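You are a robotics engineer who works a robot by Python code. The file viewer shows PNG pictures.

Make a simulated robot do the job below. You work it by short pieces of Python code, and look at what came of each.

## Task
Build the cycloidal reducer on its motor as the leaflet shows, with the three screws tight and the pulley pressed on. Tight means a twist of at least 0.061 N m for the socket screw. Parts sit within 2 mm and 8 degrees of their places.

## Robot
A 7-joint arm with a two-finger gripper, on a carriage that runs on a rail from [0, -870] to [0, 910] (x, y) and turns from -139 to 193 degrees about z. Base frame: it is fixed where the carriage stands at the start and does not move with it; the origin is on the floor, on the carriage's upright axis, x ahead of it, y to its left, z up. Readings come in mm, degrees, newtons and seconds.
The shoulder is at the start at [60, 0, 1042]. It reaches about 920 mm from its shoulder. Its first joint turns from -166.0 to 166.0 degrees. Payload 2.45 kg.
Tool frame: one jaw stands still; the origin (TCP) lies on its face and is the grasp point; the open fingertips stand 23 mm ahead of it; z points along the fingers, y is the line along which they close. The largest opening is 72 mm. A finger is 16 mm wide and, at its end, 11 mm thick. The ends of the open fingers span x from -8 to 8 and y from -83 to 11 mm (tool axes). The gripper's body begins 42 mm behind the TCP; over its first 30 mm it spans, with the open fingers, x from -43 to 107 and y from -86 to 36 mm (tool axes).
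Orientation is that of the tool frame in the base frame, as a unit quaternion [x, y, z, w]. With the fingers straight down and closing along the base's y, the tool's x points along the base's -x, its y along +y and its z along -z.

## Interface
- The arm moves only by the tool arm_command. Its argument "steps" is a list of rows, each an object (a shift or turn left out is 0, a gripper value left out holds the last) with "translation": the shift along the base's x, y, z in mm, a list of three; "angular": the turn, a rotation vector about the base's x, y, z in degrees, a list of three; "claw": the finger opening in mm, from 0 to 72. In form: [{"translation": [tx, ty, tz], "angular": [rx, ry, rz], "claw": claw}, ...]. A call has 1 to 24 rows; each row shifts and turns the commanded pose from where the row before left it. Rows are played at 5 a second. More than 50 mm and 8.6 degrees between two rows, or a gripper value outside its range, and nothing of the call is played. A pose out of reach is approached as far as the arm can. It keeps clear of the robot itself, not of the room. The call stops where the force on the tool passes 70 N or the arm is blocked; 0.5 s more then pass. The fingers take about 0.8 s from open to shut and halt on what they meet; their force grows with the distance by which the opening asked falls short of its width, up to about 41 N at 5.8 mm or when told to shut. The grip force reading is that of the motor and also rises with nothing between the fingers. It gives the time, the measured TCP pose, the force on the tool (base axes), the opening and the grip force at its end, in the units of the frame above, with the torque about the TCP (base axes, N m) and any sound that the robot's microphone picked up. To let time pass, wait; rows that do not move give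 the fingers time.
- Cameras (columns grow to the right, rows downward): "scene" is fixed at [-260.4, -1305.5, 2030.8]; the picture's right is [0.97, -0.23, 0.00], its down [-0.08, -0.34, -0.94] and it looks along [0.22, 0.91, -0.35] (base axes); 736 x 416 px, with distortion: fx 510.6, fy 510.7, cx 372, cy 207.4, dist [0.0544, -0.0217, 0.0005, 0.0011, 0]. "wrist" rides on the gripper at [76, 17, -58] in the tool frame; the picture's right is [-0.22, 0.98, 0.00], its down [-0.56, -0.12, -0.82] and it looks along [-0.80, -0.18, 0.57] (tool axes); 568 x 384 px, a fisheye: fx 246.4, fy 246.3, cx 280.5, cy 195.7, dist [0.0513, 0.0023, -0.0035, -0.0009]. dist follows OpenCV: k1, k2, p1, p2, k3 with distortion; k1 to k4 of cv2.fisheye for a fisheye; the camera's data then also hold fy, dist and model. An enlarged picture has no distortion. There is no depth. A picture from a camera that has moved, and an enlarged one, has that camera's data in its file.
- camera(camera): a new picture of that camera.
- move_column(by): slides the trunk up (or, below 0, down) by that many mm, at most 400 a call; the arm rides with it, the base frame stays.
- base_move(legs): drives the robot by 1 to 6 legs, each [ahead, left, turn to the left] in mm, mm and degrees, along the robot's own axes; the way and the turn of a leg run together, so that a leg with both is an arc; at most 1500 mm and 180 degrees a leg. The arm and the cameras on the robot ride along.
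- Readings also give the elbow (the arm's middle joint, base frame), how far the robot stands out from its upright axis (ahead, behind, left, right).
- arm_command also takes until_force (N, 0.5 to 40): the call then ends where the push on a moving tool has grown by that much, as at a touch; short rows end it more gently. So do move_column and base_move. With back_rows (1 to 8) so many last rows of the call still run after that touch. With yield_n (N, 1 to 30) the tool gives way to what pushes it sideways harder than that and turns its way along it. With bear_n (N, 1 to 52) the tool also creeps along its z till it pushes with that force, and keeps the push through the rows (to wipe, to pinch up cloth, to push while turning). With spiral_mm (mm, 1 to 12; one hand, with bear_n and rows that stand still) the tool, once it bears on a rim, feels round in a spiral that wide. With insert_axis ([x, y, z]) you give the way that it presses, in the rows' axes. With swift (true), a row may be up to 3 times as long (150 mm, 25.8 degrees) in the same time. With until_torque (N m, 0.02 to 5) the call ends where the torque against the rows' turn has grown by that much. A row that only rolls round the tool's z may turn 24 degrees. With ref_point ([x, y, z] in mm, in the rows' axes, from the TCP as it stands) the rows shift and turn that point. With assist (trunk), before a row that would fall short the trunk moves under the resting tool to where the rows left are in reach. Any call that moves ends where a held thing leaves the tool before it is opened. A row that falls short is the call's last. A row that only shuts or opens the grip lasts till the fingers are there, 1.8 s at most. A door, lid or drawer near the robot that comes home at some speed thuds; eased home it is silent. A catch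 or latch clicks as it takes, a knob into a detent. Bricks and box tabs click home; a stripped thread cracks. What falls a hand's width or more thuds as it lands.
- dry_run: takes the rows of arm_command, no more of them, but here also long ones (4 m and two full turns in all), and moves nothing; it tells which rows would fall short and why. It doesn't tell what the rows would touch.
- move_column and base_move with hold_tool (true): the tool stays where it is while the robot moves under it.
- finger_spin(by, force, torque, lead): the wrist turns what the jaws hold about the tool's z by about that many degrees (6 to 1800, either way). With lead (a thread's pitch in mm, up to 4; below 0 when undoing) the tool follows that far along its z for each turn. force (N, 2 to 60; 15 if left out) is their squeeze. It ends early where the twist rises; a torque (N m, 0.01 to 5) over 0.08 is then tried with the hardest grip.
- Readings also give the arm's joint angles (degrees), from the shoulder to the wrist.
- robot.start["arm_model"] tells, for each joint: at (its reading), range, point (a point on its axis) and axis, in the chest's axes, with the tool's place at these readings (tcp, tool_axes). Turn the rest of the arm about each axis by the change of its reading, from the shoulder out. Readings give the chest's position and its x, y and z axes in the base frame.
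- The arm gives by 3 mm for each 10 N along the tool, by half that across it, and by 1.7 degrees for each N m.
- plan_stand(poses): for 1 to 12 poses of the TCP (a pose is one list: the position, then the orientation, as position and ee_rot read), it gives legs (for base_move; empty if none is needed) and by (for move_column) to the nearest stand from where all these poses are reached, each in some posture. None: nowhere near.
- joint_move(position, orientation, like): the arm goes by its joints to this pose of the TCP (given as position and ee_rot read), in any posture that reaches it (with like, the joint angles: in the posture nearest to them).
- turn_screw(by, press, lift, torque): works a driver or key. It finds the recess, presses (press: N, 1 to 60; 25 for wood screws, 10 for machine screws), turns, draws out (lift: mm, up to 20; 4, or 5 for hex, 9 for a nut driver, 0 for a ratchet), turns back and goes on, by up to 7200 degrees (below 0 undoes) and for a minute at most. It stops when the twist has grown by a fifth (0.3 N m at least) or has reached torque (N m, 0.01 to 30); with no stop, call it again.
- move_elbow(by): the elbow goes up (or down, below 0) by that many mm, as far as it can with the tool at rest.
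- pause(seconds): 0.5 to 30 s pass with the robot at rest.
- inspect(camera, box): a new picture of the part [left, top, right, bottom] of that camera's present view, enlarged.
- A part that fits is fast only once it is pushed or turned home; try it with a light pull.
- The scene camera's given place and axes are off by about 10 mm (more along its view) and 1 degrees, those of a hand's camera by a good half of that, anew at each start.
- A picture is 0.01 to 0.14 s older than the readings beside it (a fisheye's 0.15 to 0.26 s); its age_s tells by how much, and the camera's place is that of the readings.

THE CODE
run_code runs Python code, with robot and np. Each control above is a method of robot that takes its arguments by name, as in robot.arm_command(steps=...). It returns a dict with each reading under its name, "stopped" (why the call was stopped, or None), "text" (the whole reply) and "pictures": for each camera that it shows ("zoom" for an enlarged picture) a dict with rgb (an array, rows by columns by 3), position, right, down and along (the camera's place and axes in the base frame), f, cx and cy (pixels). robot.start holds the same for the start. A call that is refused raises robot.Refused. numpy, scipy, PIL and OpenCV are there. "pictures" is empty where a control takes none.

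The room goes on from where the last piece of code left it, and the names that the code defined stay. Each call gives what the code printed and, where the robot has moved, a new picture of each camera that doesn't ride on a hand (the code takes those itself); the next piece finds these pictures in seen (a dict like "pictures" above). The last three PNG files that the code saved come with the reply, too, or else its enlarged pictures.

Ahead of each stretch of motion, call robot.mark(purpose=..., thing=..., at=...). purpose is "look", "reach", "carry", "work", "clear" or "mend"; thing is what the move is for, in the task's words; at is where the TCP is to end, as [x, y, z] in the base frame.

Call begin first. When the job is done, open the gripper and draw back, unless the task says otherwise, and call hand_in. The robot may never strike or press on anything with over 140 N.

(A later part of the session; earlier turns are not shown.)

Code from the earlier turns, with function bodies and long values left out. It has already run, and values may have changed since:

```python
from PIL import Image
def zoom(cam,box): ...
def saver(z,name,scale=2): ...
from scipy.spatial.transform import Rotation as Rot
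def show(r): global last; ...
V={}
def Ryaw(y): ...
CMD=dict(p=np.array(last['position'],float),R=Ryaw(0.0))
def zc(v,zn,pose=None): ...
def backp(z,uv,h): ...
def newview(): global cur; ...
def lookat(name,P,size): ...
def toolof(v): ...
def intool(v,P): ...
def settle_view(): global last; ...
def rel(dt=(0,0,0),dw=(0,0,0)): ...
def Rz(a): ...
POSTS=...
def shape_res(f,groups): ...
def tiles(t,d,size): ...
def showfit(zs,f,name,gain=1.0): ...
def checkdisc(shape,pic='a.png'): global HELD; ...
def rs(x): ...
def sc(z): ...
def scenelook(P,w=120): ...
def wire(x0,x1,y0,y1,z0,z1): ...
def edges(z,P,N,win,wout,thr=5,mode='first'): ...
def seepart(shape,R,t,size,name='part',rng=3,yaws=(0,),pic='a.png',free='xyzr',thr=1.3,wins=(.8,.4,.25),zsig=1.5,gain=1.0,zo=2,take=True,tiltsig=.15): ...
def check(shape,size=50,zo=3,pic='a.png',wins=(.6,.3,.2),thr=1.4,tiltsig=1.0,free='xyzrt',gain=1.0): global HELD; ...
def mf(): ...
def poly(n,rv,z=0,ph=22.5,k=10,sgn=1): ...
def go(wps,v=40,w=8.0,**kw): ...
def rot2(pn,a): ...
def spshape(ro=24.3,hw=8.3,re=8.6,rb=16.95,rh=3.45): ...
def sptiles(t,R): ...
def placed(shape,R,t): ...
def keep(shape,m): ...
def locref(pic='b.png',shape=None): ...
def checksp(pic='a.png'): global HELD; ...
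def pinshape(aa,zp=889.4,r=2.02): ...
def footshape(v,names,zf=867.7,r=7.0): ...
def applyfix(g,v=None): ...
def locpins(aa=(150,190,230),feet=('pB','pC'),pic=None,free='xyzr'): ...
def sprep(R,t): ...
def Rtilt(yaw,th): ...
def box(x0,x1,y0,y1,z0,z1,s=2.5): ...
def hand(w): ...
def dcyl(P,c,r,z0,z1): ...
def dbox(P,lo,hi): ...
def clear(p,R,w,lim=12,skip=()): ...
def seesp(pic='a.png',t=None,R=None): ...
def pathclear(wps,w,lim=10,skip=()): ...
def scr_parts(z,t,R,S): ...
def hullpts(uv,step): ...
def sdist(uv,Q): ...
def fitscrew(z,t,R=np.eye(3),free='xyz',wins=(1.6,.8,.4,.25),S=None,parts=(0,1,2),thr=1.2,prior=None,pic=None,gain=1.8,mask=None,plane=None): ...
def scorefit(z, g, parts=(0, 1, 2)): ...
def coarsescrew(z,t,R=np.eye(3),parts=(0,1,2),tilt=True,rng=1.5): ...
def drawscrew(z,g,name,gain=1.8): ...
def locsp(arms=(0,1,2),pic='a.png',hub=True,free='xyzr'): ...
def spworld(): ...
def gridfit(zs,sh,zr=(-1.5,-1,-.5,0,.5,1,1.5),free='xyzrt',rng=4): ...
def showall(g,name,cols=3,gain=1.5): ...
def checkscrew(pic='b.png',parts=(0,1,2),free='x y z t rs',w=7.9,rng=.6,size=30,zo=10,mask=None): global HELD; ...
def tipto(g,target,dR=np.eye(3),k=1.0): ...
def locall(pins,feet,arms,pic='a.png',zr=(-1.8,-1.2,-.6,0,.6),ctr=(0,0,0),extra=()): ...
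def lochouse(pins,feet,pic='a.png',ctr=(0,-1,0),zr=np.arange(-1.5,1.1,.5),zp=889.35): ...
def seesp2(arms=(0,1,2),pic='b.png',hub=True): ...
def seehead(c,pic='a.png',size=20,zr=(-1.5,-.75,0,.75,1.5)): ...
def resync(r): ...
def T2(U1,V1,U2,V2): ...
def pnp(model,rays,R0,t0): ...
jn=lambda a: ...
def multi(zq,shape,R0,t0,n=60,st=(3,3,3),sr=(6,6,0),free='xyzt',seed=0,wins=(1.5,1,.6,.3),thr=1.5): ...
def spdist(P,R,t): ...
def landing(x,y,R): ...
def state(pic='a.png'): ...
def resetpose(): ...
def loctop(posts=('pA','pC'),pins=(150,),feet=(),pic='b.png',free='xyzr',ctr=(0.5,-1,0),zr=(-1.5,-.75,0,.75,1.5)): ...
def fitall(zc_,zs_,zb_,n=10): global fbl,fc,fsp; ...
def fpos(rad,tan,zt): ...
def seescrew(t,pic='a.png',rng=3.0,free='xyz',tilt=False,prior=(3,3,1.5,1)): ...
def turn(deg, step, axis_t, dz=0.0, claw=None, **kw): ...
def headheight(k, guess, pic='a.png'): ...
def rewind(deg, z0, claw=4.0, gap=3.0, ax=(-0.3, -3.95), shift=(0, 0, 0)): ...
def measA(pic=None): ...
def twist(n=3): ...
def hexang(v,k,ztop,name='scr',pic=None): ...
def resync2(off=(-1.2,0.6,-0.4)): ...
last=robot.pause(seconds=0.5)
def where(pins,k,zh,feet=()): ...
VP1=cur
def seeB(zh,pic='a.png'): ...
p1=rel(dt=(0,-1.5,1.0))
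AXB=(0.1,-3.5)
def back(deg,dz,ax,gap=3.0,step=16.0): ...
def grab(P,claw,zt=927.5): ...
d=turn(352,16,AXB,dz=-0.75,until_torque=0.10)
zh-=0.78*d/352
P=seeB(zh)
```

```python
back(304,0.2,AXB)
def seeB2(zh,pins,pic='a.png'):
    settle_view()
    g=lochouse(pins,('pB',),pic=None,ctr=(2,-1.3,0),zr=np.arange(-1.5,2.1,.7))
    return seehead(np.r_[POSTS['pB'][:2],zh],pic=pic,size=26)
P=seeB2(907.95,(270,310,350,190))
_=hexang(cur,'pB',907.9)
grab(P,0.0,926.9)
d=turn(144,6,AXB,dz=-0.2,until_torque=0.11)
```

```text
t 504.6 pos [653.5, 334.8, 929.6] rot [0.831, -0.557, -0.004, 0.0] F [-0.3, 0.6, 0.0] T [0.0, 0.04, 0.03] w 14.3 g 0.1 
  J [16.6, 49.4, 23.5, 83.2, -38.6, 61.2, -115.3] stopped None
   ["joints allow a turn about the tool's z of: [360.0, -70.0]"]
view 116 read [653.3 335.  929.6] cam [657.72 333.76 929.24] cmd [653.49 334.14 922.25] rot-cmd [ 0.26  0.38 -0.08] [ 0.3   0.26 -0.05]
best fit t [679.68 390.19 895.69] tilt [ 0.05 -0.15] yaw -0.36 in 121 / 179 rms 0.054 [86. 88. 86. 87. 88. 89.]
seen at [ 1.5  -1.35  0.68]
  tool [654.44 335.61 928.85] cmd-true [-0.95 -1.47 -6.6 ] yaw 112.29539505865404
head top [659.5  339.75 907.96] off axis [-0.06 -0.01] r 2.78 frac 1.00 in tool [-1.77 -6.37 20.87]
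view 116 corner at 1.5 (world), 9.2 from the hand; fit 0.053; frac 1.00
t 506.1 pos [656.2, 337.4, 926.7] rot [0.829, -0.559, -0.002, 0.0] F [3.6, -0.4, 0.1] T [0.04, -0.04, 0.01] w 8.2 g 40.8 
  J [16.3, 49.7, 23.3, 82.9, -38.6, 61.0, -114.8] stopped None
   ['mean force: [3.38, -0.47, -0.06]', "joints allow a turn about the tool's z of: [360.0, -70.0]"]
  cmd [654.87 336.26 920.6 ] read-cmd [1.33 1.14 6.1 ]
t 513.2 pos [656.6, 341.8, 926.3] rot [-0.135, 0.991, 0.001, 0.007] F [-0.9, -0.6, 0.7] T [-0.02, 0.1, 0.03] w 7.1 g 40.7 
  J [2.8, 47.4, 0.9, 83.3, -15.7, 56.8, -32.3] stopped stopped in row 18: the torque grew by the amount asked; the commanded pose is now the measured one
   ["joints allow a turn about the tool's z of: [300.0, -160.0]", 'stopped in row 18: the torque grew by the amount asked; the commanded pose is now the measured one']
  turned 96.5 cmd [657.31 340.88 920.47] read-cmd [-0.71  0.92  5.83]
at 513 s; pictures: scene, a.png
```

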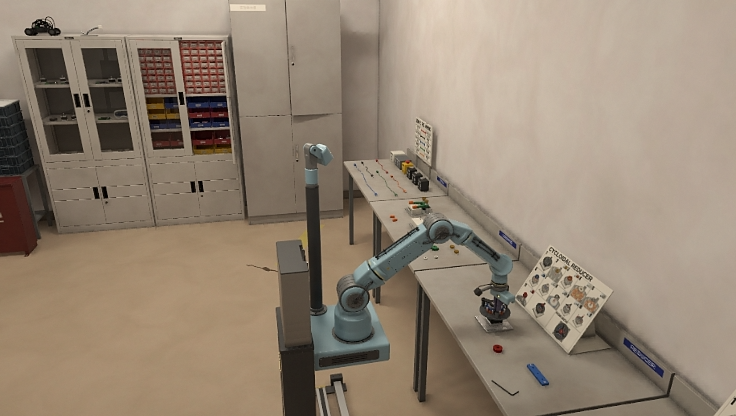

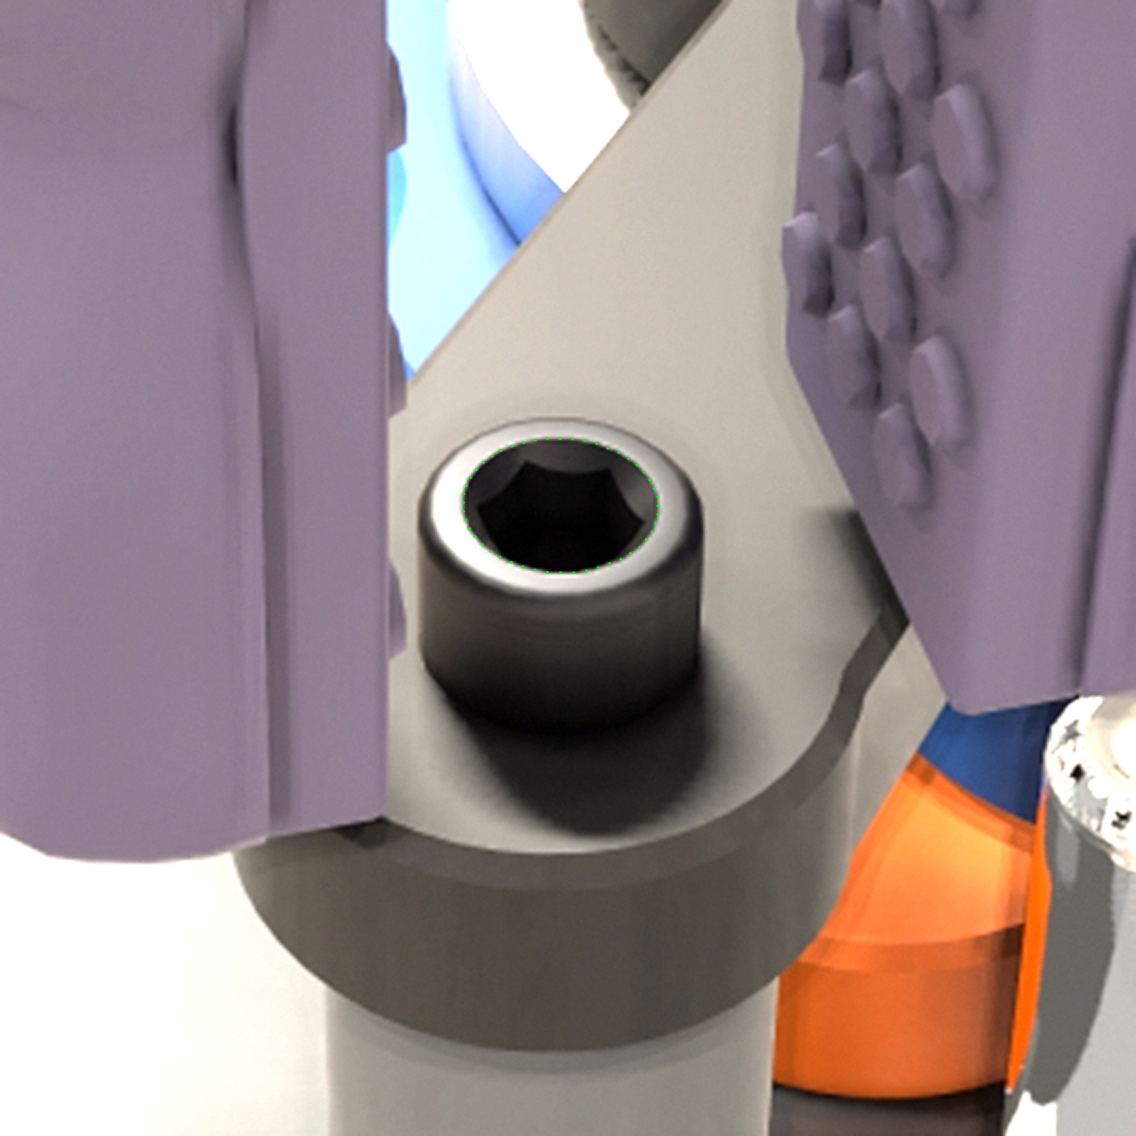

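```python
P=seeB2(907.8,(230,190,150,310),pic=None); _=hexang(cur,'pB',907.8)
print(last['torque'],last['contact_force'])
d=turn(24,3,AXB,dz=0.0,until_torque=0.115)
P=seeB2(907.8,(230,190,150,310)); _=hexang(cur,'pB',907.8)
Image.fromarray(V[cur]['raw']['rgb']).resize((1136,768)).save('c.png')
```

```text
view 117 read [656.6 341.8 926.3] cam [658.59 340.59 926.53] cmd [657.31 340.88 920.47] rot-cmd [ 0.22 -0.78  0.13] [ 0.15 -0.69  0.13]
best fit t [677.81 390.09 894.49] tilt [ 0.02 -0.22] yaw -0.41 in 81 / 112 rms 0.049 [60. 63. 48. 46. 44. 34.]
seen at [-0.37 -1.45 -0.52]
  tool [658.44 342.51 927.03] cmd-true [-1.13 -1.63 -6.56] yaw 16.034126287358347
head top [659.56 339.73 907.98] off axis [ 0.   -0.03] r 2.73 frac 0.65 in tool [-0.13 -3.   19.05]
view 117 corner at 19.0 (world), 3.0 from the hand; fit 0.067; frac 0.69
[-0.05, 0.05, -0.03] [0.5, -0.5, 0.7]
t 516.0 pos [658.1, 340.9, 926.7] rot [-0.006, 1.0, 0.002, 0.008] F [1.1, 0.2, 0.6] T [0.0, 0.0, 0.0] w 7.1 g 40.9 
  J [0.5, 47.4, -2.8, 83.3, -11.9, 56.6, -20.0] stopped stopped in row 6: the torque grew by the amount asked; the commanded pose is now the measured one
   ["joints allow a turn about the tool's z of: [290.0, -180.0]", 'stopped in row 6: the torque grew by the amount asked; the commanded pose is now the measured one']
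  turned 14.9 cmd [658.21 340.98 920.47] read-cmd [-0.11 -0.08  6.23]
view 118 read [658.1 340.9 926.7] cam [658.73 341.66 926.85] cmd [658.21 340.98 920.47] rot-cmd [ 0.35 -1.03  0.13] [ 0.24 -0.86 -0.  ]
best fit t [677.71 390.02 895.16] tilt [ 0.58 -0.21] yaw 0.07 in 99 / 133 rms 0.053 [74. 72. 74. 69. 68. 41.]
seen at [-0.47 -1.52  0.15]
  tool [658.93 343.15 927.19] cmd-true [-0.72 -2.17 -6.72] yaw 0.5519506310506348
head top [659.62 340.   907.92] off axis [0.06 0.25] r 2.75 frac 0.60 in tool [-0.4  -3.06 19.29]
view 118 corner at 4.5 (world), 3.9 from the hand; fit 0.068; frac 0.67
at 516 s; pictures: scene, a.png, c.png
```

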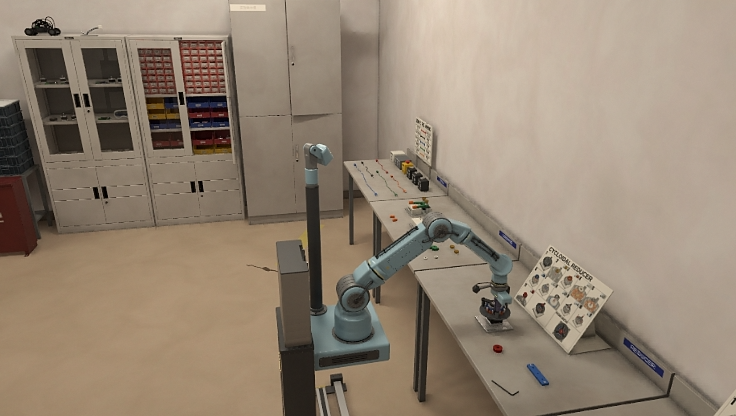

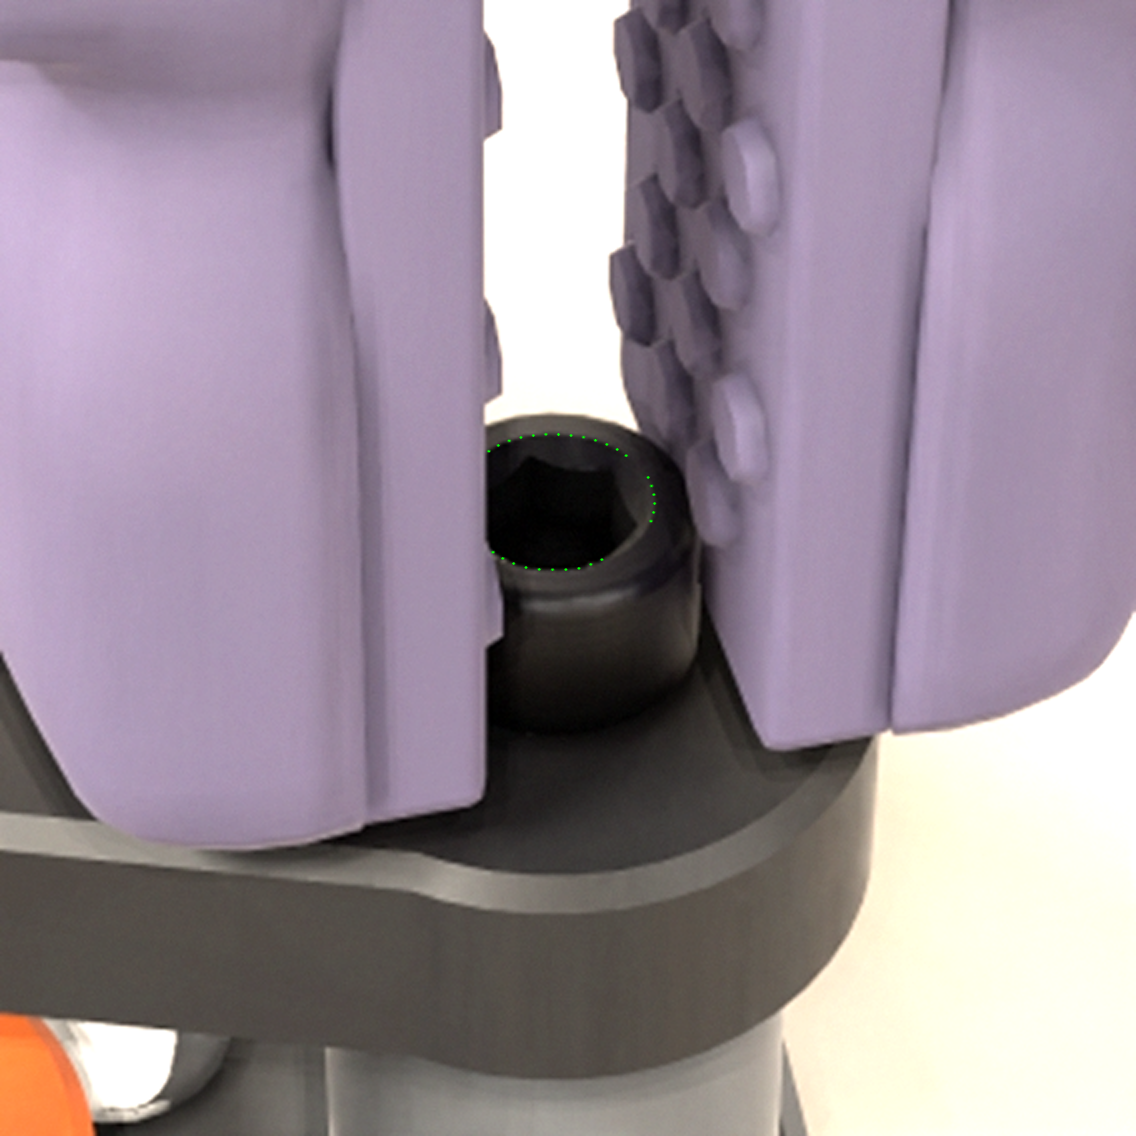

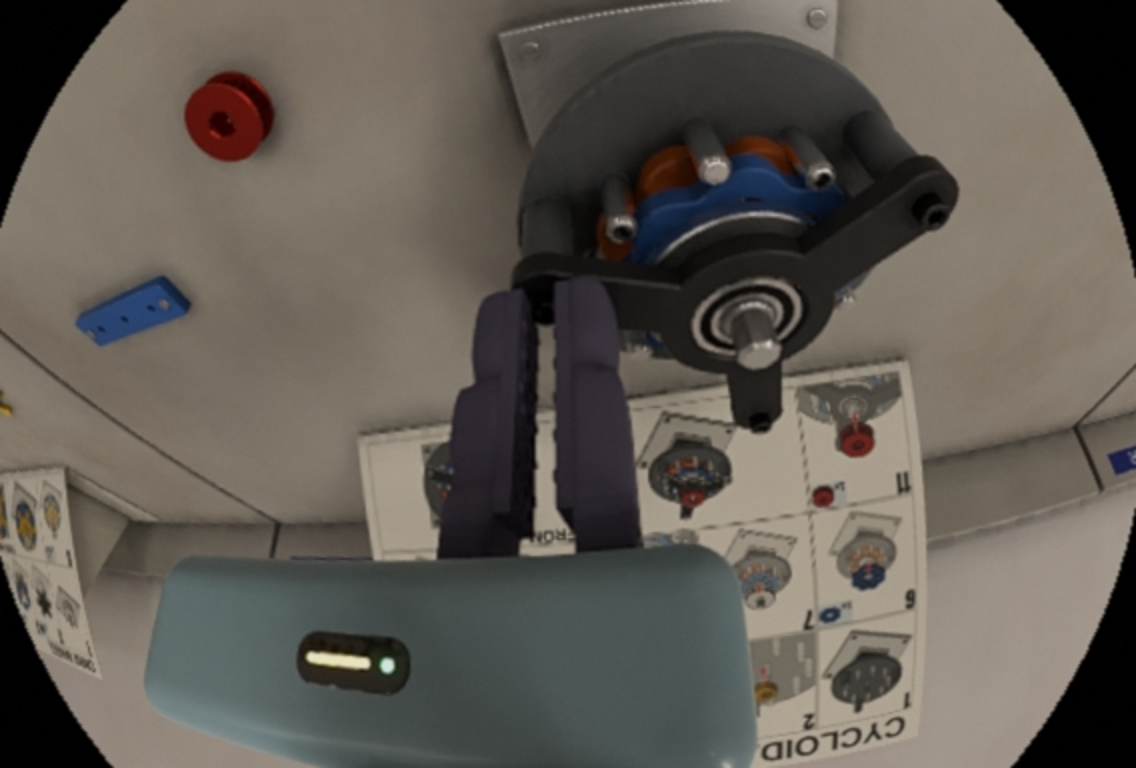

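```python
VS1=cur
zp=lookat('pul',(612.4,217.8,812),50); saver(zp,'b.png')
zs_=lookat('stub',(678,391.3,912),26); saver(zs_,'c.png')
d=turn(12,3,AXB,dz=0.0,until_torque=0.135)
```

```text
t 518.2 pos [658.6, 340.9, 926.7] rot [0.094, 0.995, 0.003, 0.012] F [1.0, 2.7, -0.3] T [0.05, -0.02, 0.1] w 7.1 g 40.6 
  J [-1.2, 47.5, -5.8, 83.4, -8.9, 56.3, -10.5] stopped None
   ["joints allow a turn about the tool's z of: [280.0, -190.0]"]
  turned 12.0 cmd [658.94 340.89 920.47] read-cmd [-0.34  0.01  6.23]
at 518 s; pictures: scene, b.png, c.png
```

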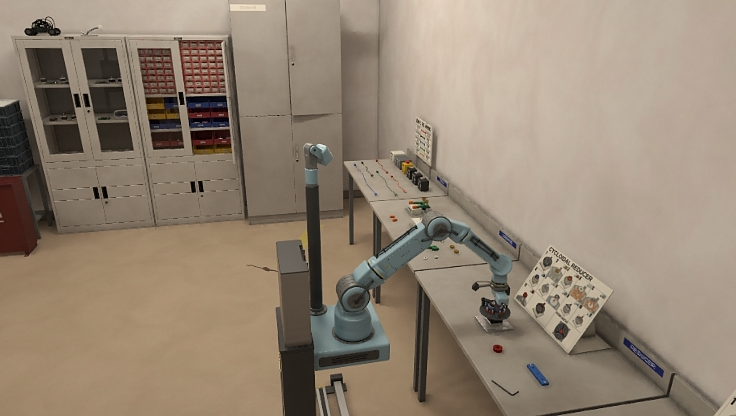

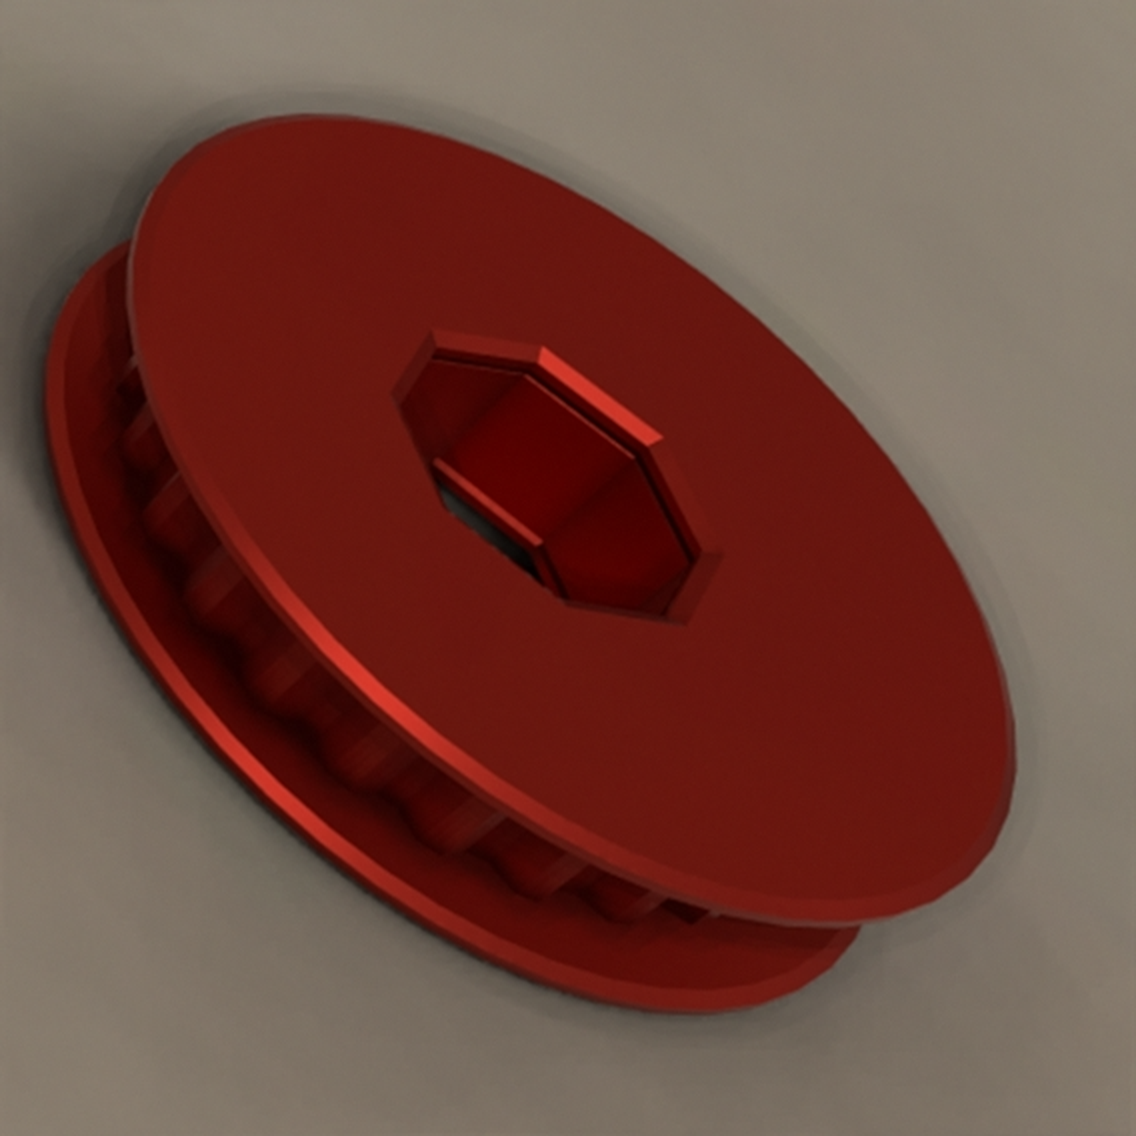

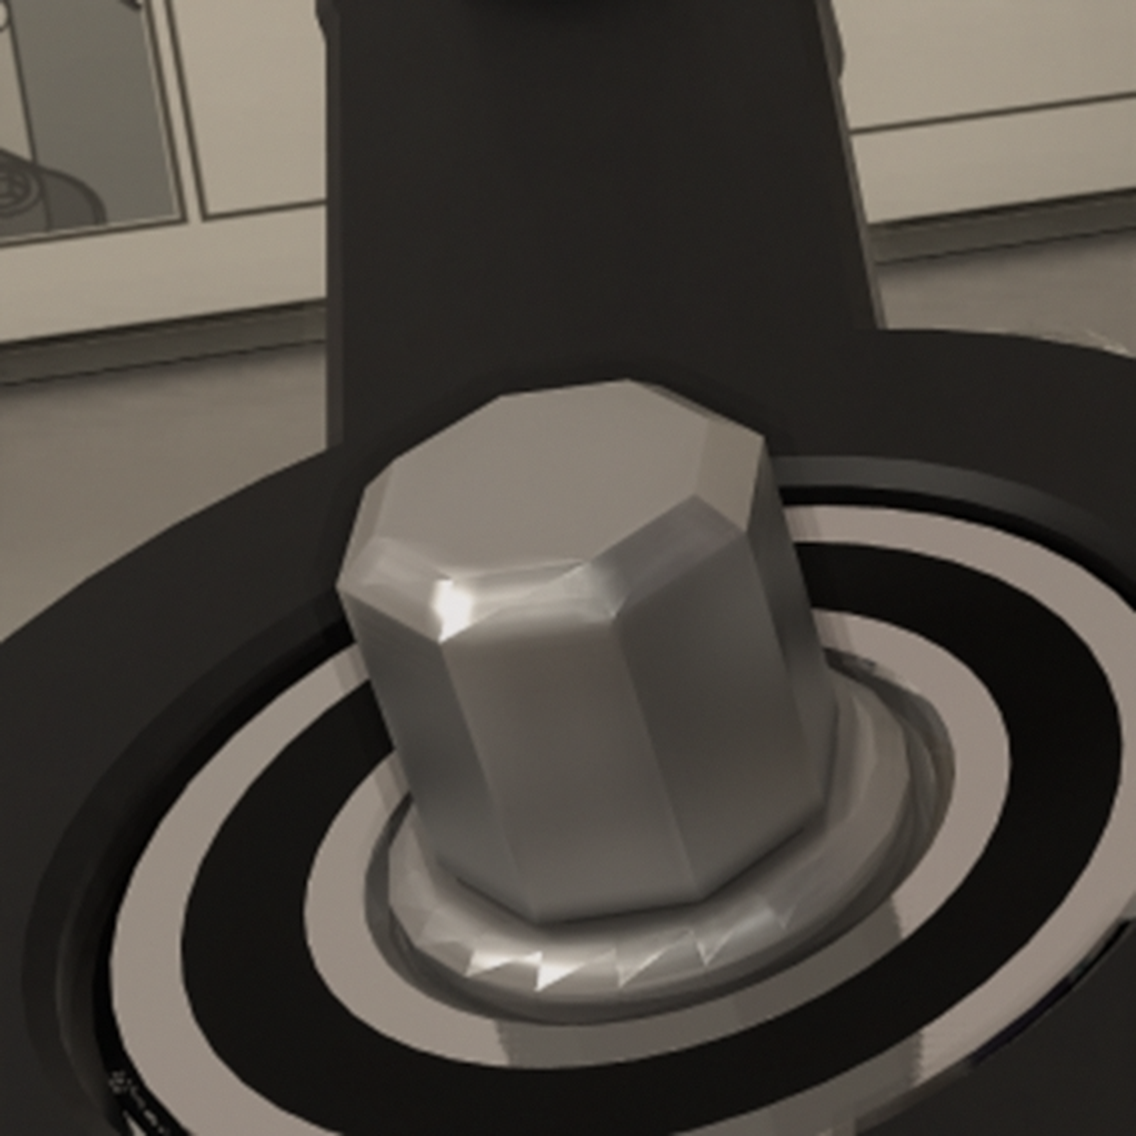

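```python
def rays(z,uv):
    uv=np.array(uv,float); uv=(uv+.5)/2-.5
    d=np.array(z['along'])+np.outer((uv[:,0]-z['cx'])/z['f'],z['right'])+np.outer((uv[:,1]-z['cy'])/z['f'],z['down']); return d
def bp(z,uv,h):
    d=rays(z,uv); o=np.array(z['position']); return o+d*((h-o[2])/d[:,2])[:,None]
def octfit(P):
    c=P[:,:2].mean(0); q=P[:,:2]-c; a=np.degrees(np.arctan2(q[:,1],q[:,0])); ph=np.degrees(np.angle(np.exp(8j*np.radians(a)).mean()))/8
    return c,np.linalg.norm(q,axis=1),ph,(a-ph+22.5)%45-22.5
zA=zc(VS1,'pul'); zB=zc(VP1,'pul')
uA=[(434,329),(543,346),(663,437),(723,550),(686,626),(565,601),(444,507),(390,394)]
uB=[(711,337),(762,404),(720,526),(607,633),(487,664),(437,590),(490,463),(603,359)]
for h in (814,815.5,817):
    print(h,octfit(bp(zA,uA,h))[:3],octfit(bp(zB,uB,h))[:3])
zS=zc(VS1,'stub')
uT=[(503,396),(629,380),(708,416),(695,495),(583,565),(452,580),(376,540),(396,459)]
for h in (914.5,915,915.5): print(h,octfit(bp(zS,uT,h)))
for h in (913.5,914): 
    P=bp(zS,[(765,437),(747,531),(614,617),(441,641),(337,587),(366,489)],h); q=P[:,:2]-[678.0,391.5]; print(h,np.linalg.norm(q,axis=1),np.degrees(np.arctan2(q[:,1],q[:,0]))%45)
for h in (902.5,903): 
    P=bp(zS,[(536,921),(700,896),(822,803),(838,700),(440,860)],h); q=P[:,:2]-[678.0,391.5]; print(h,np.linalg.norm(q,axis=1),np.degrees(np.arctan2(q[:,1],q[:,0]))%45)
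settle_view()
Image.fromarray(V[cur]['raw']['rgb']).resize((1136,768)).save('c.png')
z=zoom('wrist',[325,170,485,290]); Image.fromarray(z['rgb'][::-1,::-1].copy()).resize((z['rgb'].shape[1]*2,z['rgb'].shape[0]*2)).save('a.png')
```

```text
814 (array([605.7 , 221.61]), array([6.12, 6.16, 6.54, 6.75, 6.7 , 6.43, 6.71, 6.55]), np.float64(1.9267022235852884)) (array([617.41, 214.61]), array([6.21, 6.45, 6.62, 6.54, 6.72, 6.79, 6.45, 6.29]), np.float64(1.2680895913953372))
815.5 (array([605.43, 222.81]), array([6.07, 6.11, 6.49, 6.69, 6.64, 6.38, 6.65, 6.49]), np.float64(1.9267022235852718)) (array([618.3, 215.2]), array([6.16, 6.4 , 6.57, 6.49, 6.67, 6.74, 6.4 , 6.24]), np.float64(1.2680895913953252))
817 (array([605.16, 224.  ]), array([6.02, 6.06, 6.43, 6.63, 6.59, 6.32, 6.6 , 6.43]), np.float64(1.9267022235850957)) (array([619.18, 215.8 ]), array([6.11, 6.35, 6.51, 6.43, 6.61, 6.69, 6.35, 6.19]), np.float64(1.2680895913954302))
914.5 (array([670.1 , 389.66]), array([4.09, 4.14, 4.37, 4.43, 4.34, 4.38, 4.47, 4.33]), np.float64(21.781606290401772), array([-0.98, -1.21,  2.77,  3.  , -0.24, -2.44,  0.13, -0.94]))
915 (array([669.46, 389.47]), array([4.06, 4.11, 4.34, 4.4 , 4.31, 4.35, 4.44, 4.3 ]), np.float64(21.781606290401765), array([-0.98, -1.21,  2.77,  3.  , -0.24, -2.44,  0.13, -0.94]))
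915.5 (array([668.81, 389.27]), array([4.03, 4.08, 4.31, 4.37, 4.28, 4.32, 4.41, 4.28]), np.float64(21.781606290401577), array([-0.98, -1.21,  2.77,  3.  , -0.24, -2.44,  0.13, -0.94]))
913.5 [8.36 5.41 1.37 3.37 7.17 9.51] [14.56 34.96 38.74  4.15 20.48 40.19]
914 [ 8.81  5.65  1.27  3.57  7.61 10.11] [17.98 41.91 25.29 37.79 16.38 38.54]
902.5 [33.89 34.9  31.5  25.89 28.68] [ 9.91 19.07 27.72 32.97  3.98]
903 [33.07 34.07 30.7  25.13 27.9 ] [ 9.78 19.12 27.95 33.38  3.7 ]
view 119 read [658.6 340.9 926.7] cam [659.92 342.07 927.35] cmd [658.94 340.89 920.47] rot-cmd [ 0.34 -1.19  0.31] [ 0.2  -1.12  0.26]
at 519 s; pictures: scene, c.png, a.png
```

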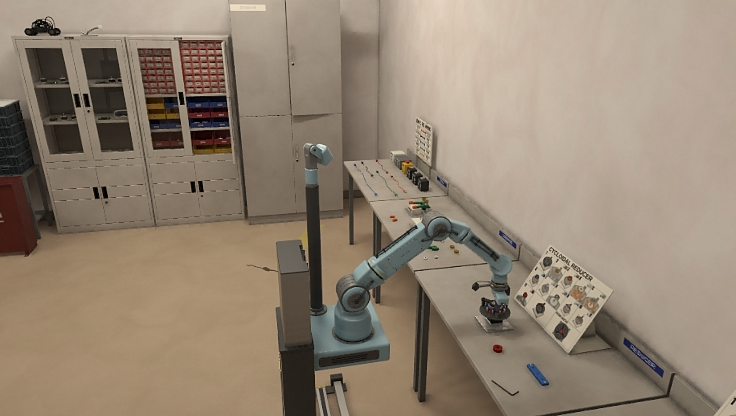

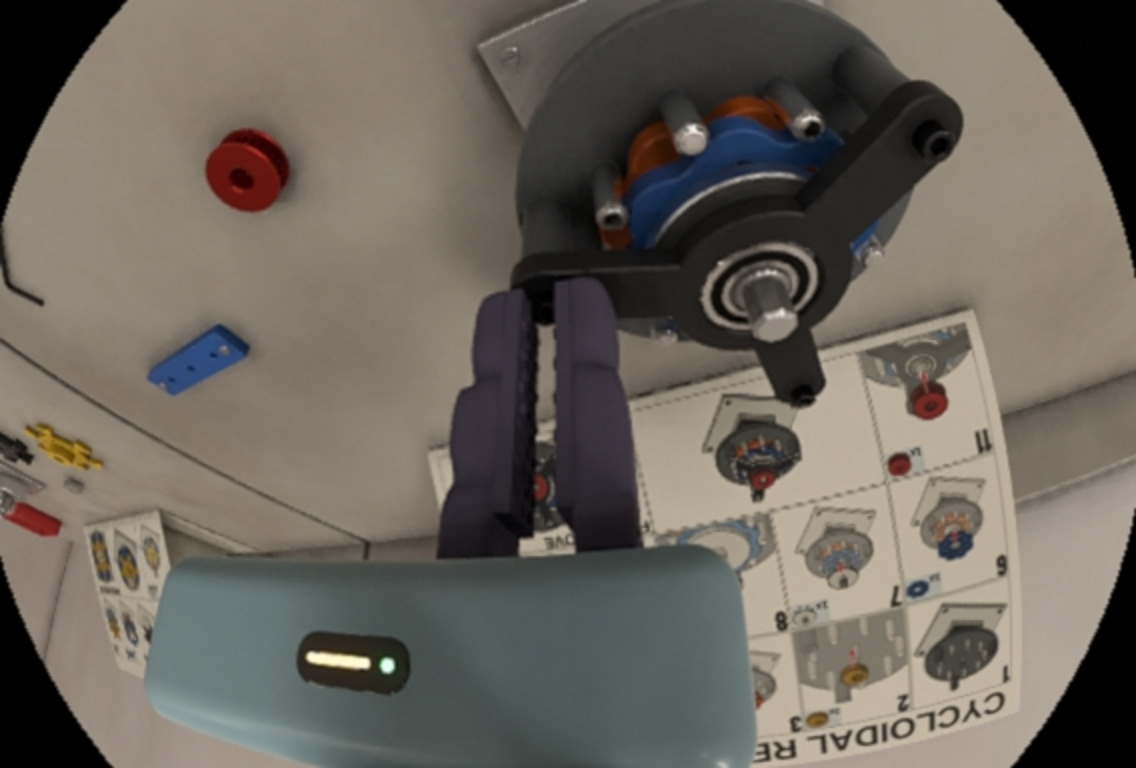

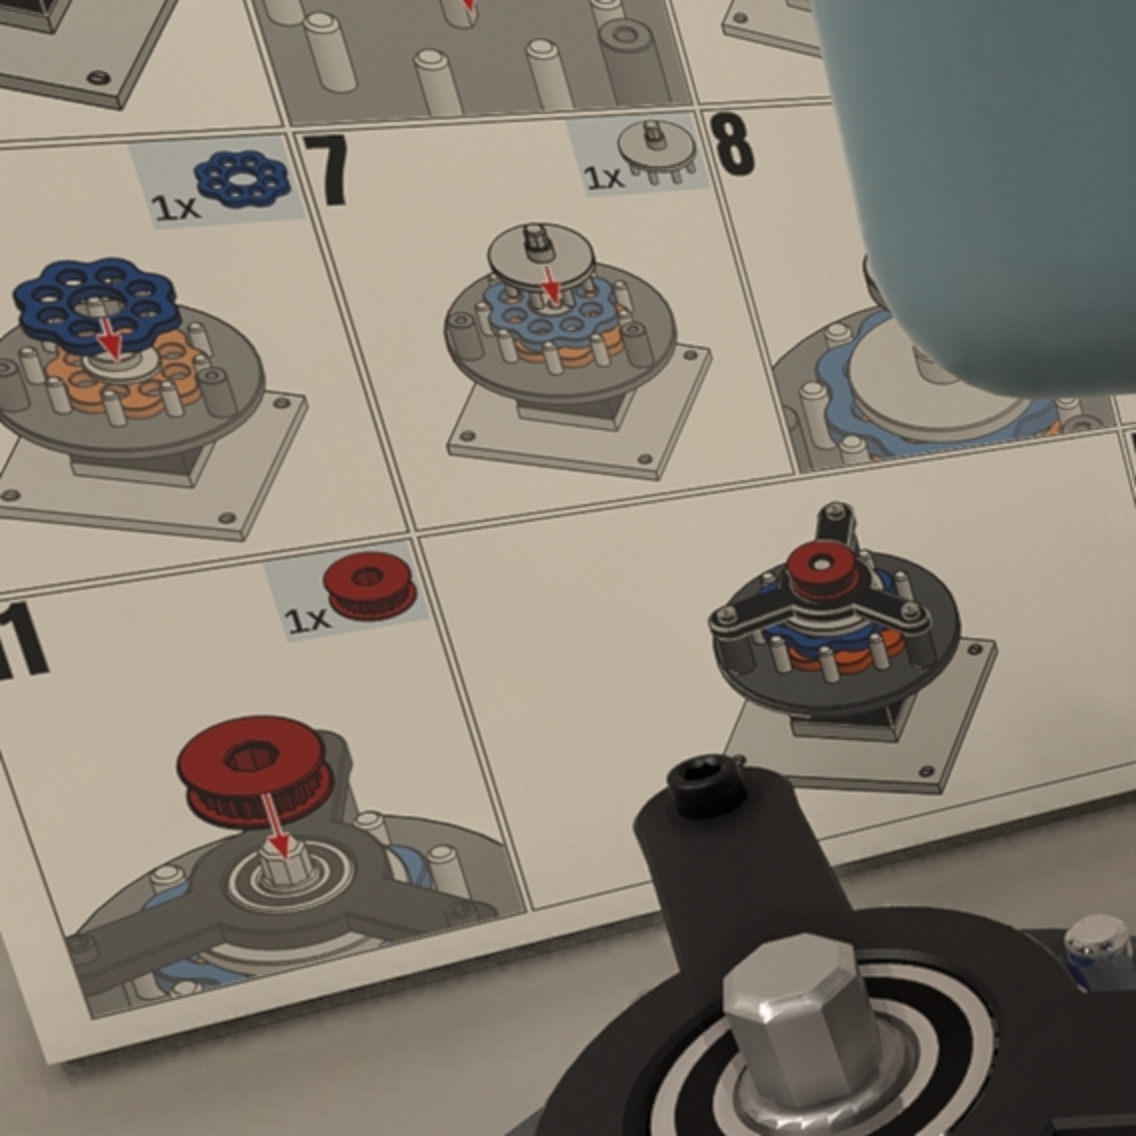

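```python
def bp(z,uv,h):
    uv=np.array(uv,float); uv=(uv+.5)/2-.5; H,W=z['rgb'].shape[:2]; return backp(z,np.c_[W-1-uv[:,0],H-1-uv[:,1]],h)
for h in (814,815.5,817):
    print(h,octfit(bp(zA,uA,h))[:3],octfit(bp(zB,uB,h))[:3])
for h in (914.5,915,915.5): print(h,octfit(bp(zS,uT,h)))
for h in (913.5,914): 
    P=bp(zS,[(765,437),(747,531),(614,617),(441,641),(337,587),(366,489)],h); q=P[:,:2]-[678.0,391.5]; print(h,np.linalg.norm(q,axis=1),np.degrees(np.arctan2(q[:,1],q[:,0]))%45)
for h in (902.5,903): 
    P=bp(zS,[(536,921),(700,896),(822,803),(838,700),(440,860)],h); q=P[:,:2]-[678.0,391.5]; print(h,np.linalg.norm(q,axis=1),np.degrees(np.arctan2(q[:,1],q[:,0]))%45)
z=zoom('wrist',[364,222,398,256]); saver(z,'a.png')
z=zoom('wrist',[438,165,488,215]); saver(z,'b.png')
```

```text
814 (array([612.69, 215.16]), array([6.88, 6.95, 6.97, 6.91, 6.99, 6.82, 7.01, 6.99]), np.float64(1.1656538478014264)) (array([612.54, 217.43]), array([6.8 , 6.83, 6.78, 6.68, 6.87, 6.92, 6.72, 6.82]), np.float64(1.2886150347467442))
815.5 (array([612.36, 216.42]), array([6.82, 6.89, 6.91, 6.85, 6.93, 6.76, 6.95, 6.93]), np.float64(1.1656538478012404)) (array([613.46, 218.  ]), array([6.75, 6.78, 6.72, 6.63, 6.81, 6.86, 6.66, 6.76]), np.float64(1.288615034746778))
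817 (array([612.03, 217.67]), array([6.76, 6.83, 6.85, 6.8 , 6.87, 6.7 , 6.89, 6.87]), np.float64(1.165653847801343)) (array([614.39, 218.58]), array([6.69, 6.72, 6.67, 6.57, 6.76, 6.81, 6.61, 6.71]), np.float64(1.2886150347467813))
914.5 (array([678.6 , 392.07]), array([4.66, 4.72, 4.74, 4.68, 4.7 , 4.7 , 4.66, 4.65]), np.float64(-22.327985590341576), array([-1.07, -0.21,  2.55, -0.18, -2.43, -0.74,  2.73, -0.59]))
915 (array([677.89, 391.86]), array([4.63, 4.69, 4.7 , 4.65, 4.67, 4.66, 4.63, 4.62]), np.float64(-22.327985590341598), array([-1.07, -0.21,  2.55, -0.18, -2.43, -0.74,  2.73, -0.59]))
915.5 (array([677.19, 391.65]), array([4.6 , 4.66, 4.67, 4.62, 4.64, 4.63, 4.6 , 4.59]), np.float64(-22.32798559034163), array([-1.07, -0.21,  2.55, -0.18, -2.43, -0.74,  2.73, -0.59]))
913.5 [5.74 5.36 5.36 5.79 6.29 6.46] [27.2  24.69 19.68 16.82 18.6  21.94]
914 [5.61 5.79 6.04 6.28 6.32 5.98] [19.96 18.97 19.3  21.44 25.14 27.27]
902.5 [5.38 4.77 4.93 6.15 6.16] [12.52 20.46 32.55 37.22 11.49]
903 [5.78 5.37 5.24 5.92 6.1 ] [17.22 19.99 26.52 31.53 17.37]
at 519 s; pictures: a.png, b.png
```

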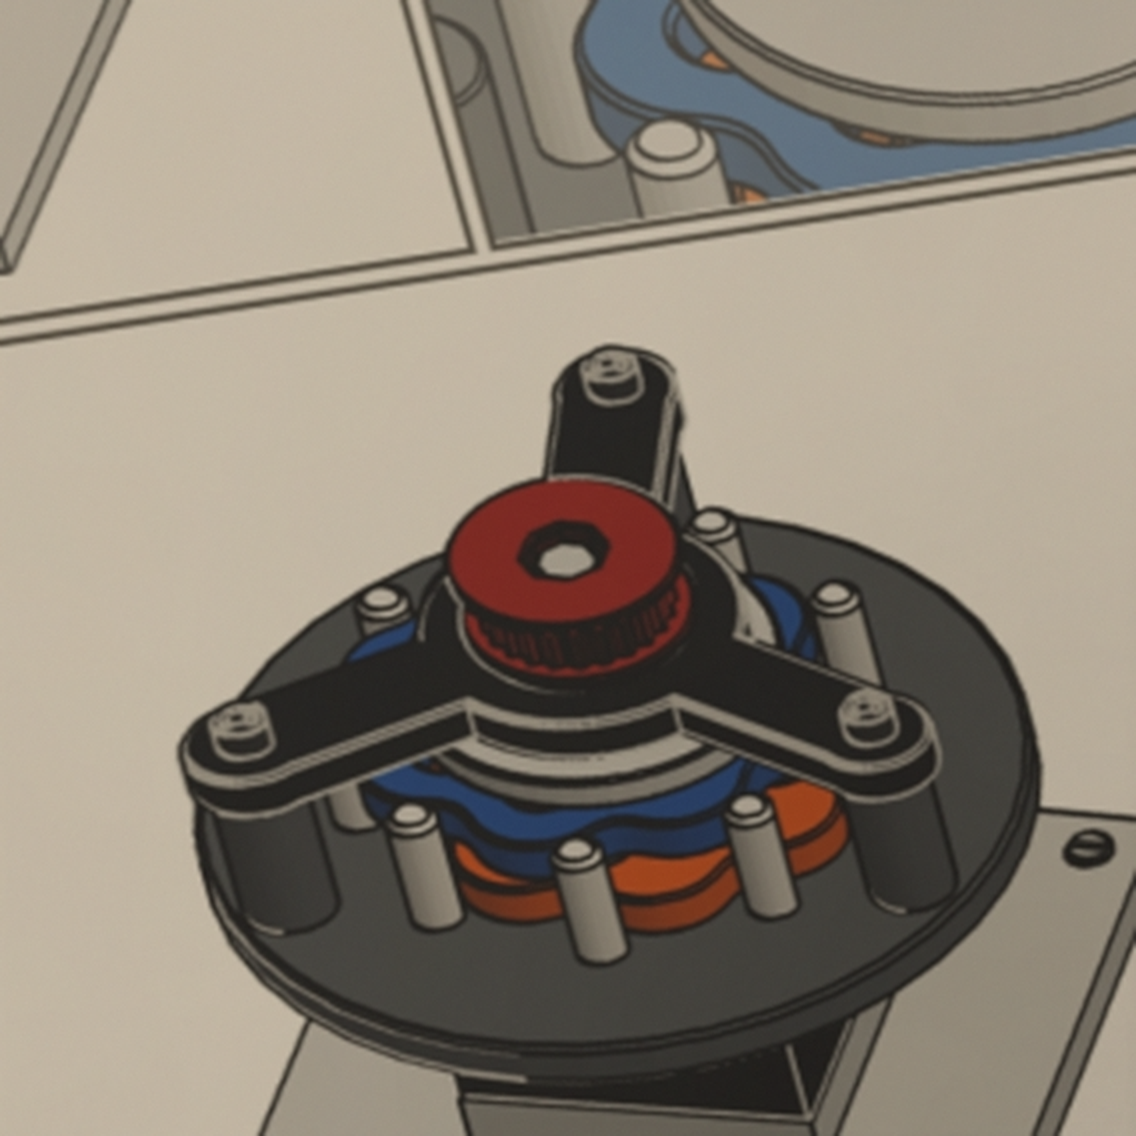

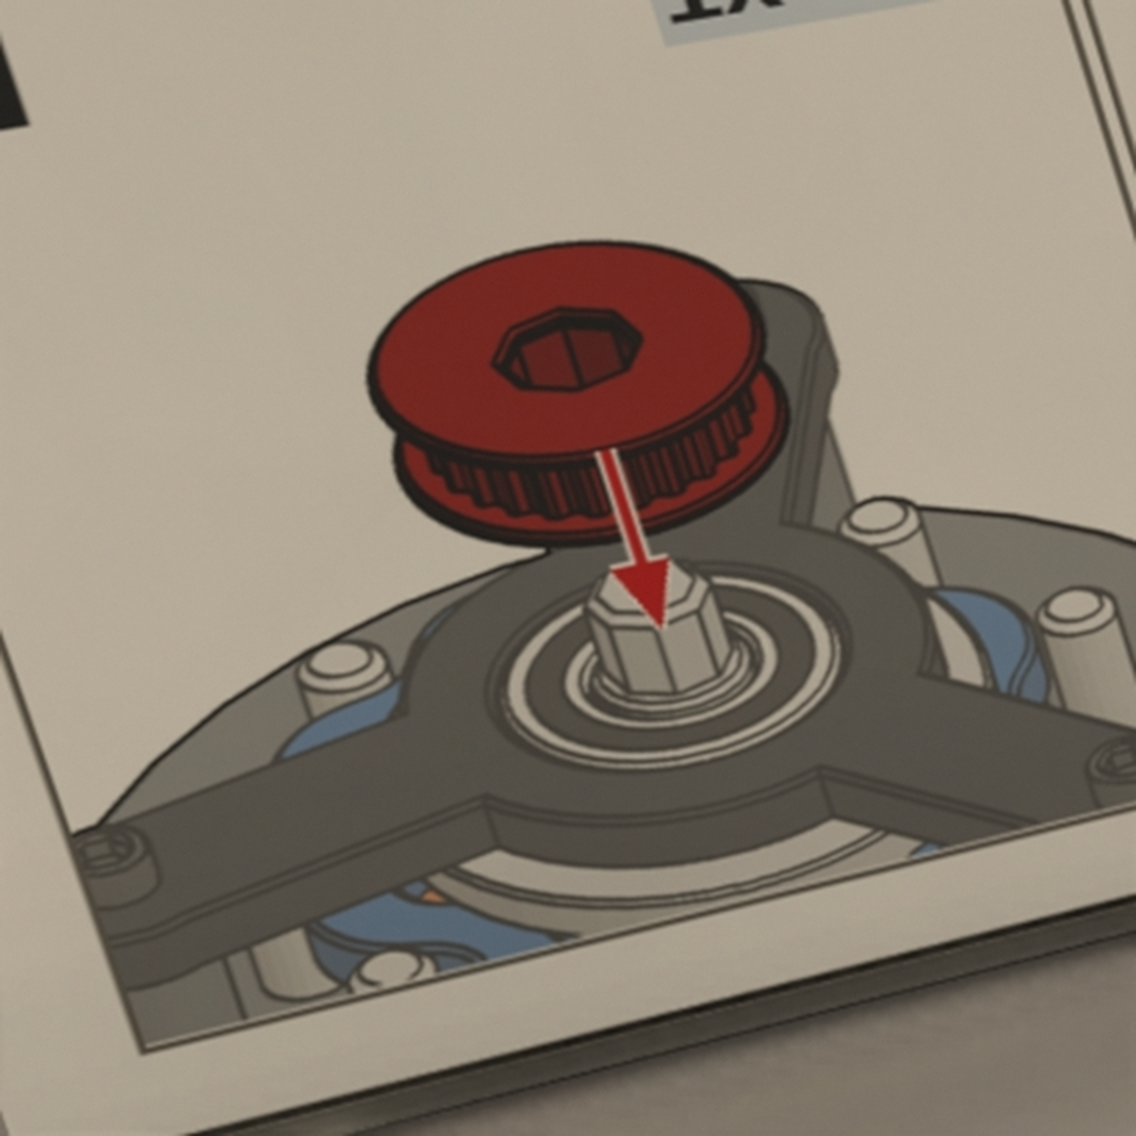

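```python
CMD['R']=Rot.from_quat(last['ee_rot']).as_matrix(); resync2(off=(-0.5,-0.3,-0.2))
YP=-11.5
PU=np.array([612.4,217.8,815.5])
Pg=PU-Ryaw(YP)@np.array([0,-22.5,9.3])
robot.mark(purpose='clear',thing='first socket screw',at=[float(x) for x in rel(dt=(0,3,0),dw=(0,0,14))])
r=go([(rel(dt=(0,0.3,0),dw=(0,0,0.3)),None,15,2),(rel(dt=(0,3,0),dw=(0,0,4)),None,15,5),(rel(dt=(0,3,0),dw=(0,0,14)),None,15,10)])
wps=[(np.array([648,318,946.]),YP,30,22),(np.array([628,268,920.]),YP,48,35),(Pg+[1,4,50],YP,48,30),(Pg+[0,0,24],YP,48,14)]
pathclear(wps,48,12)
robot.mark(purpose='reach',thing='pulley',at=[float(x) for x in Pg])
r=go(wps)
settle_view()
z=lookat('pul',PU-[0,0,4],52); saver(z,'a.png')
Image.fromarray(V[cur]['raw']['rgb']).resize((1136,768)).save('c.png')
```

```text
t 519.9 pos [659.0, 344.0, 941.3] rot [0.1, 0.995, 0.001, 0.01] F [0.1, -0.5, 0.4] T [0.0, -0.01, 0.04] w 15.1 g 0.1 
  J [-1.9, 46.4, -6.3, 82.7, -9.6, 58.5, -10.2] stopped None
   ["joints allow a turn about the tool's z of: [280.0, -190.0]"]
  cmd [658.68 343.54 940.53] read-cmd [0.32 0.46 0.77]
('f1', 'scrB') (8.8, array([653., 331., 943.]))
('f1', 'pul') (10.6, array([617., 240., 849.]))
t 522.0 pos [616.8, 239.1, 847.5] rot [0.103, 0.995, -0.002, -0.002] F [-0.3, -0.3, -0.4] T [0.03, 0.0, -0.01] w 47.6 g 0.0 
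  J [9.3, 52.1, -4.9, 90.4, -5.6, 44.2, -16.4] stopped None
   ["joints allow a turn about the tool's z of: [290.0, -190.0]"]
  cmd [616.89 239.85 848.8 ] read-cmd [-0.09 -0.75 -1.3 ]
view 120 read [616.9 239.2 847.7] cam [617.44 240.09 849.99] cmd [616.89 239.85 848.8 ] rot-cmd [-0.19  0.36 -0.32] [-0.21  0.44 -0.41]
at 522 s; pictures: scene, a.png, c.png
```

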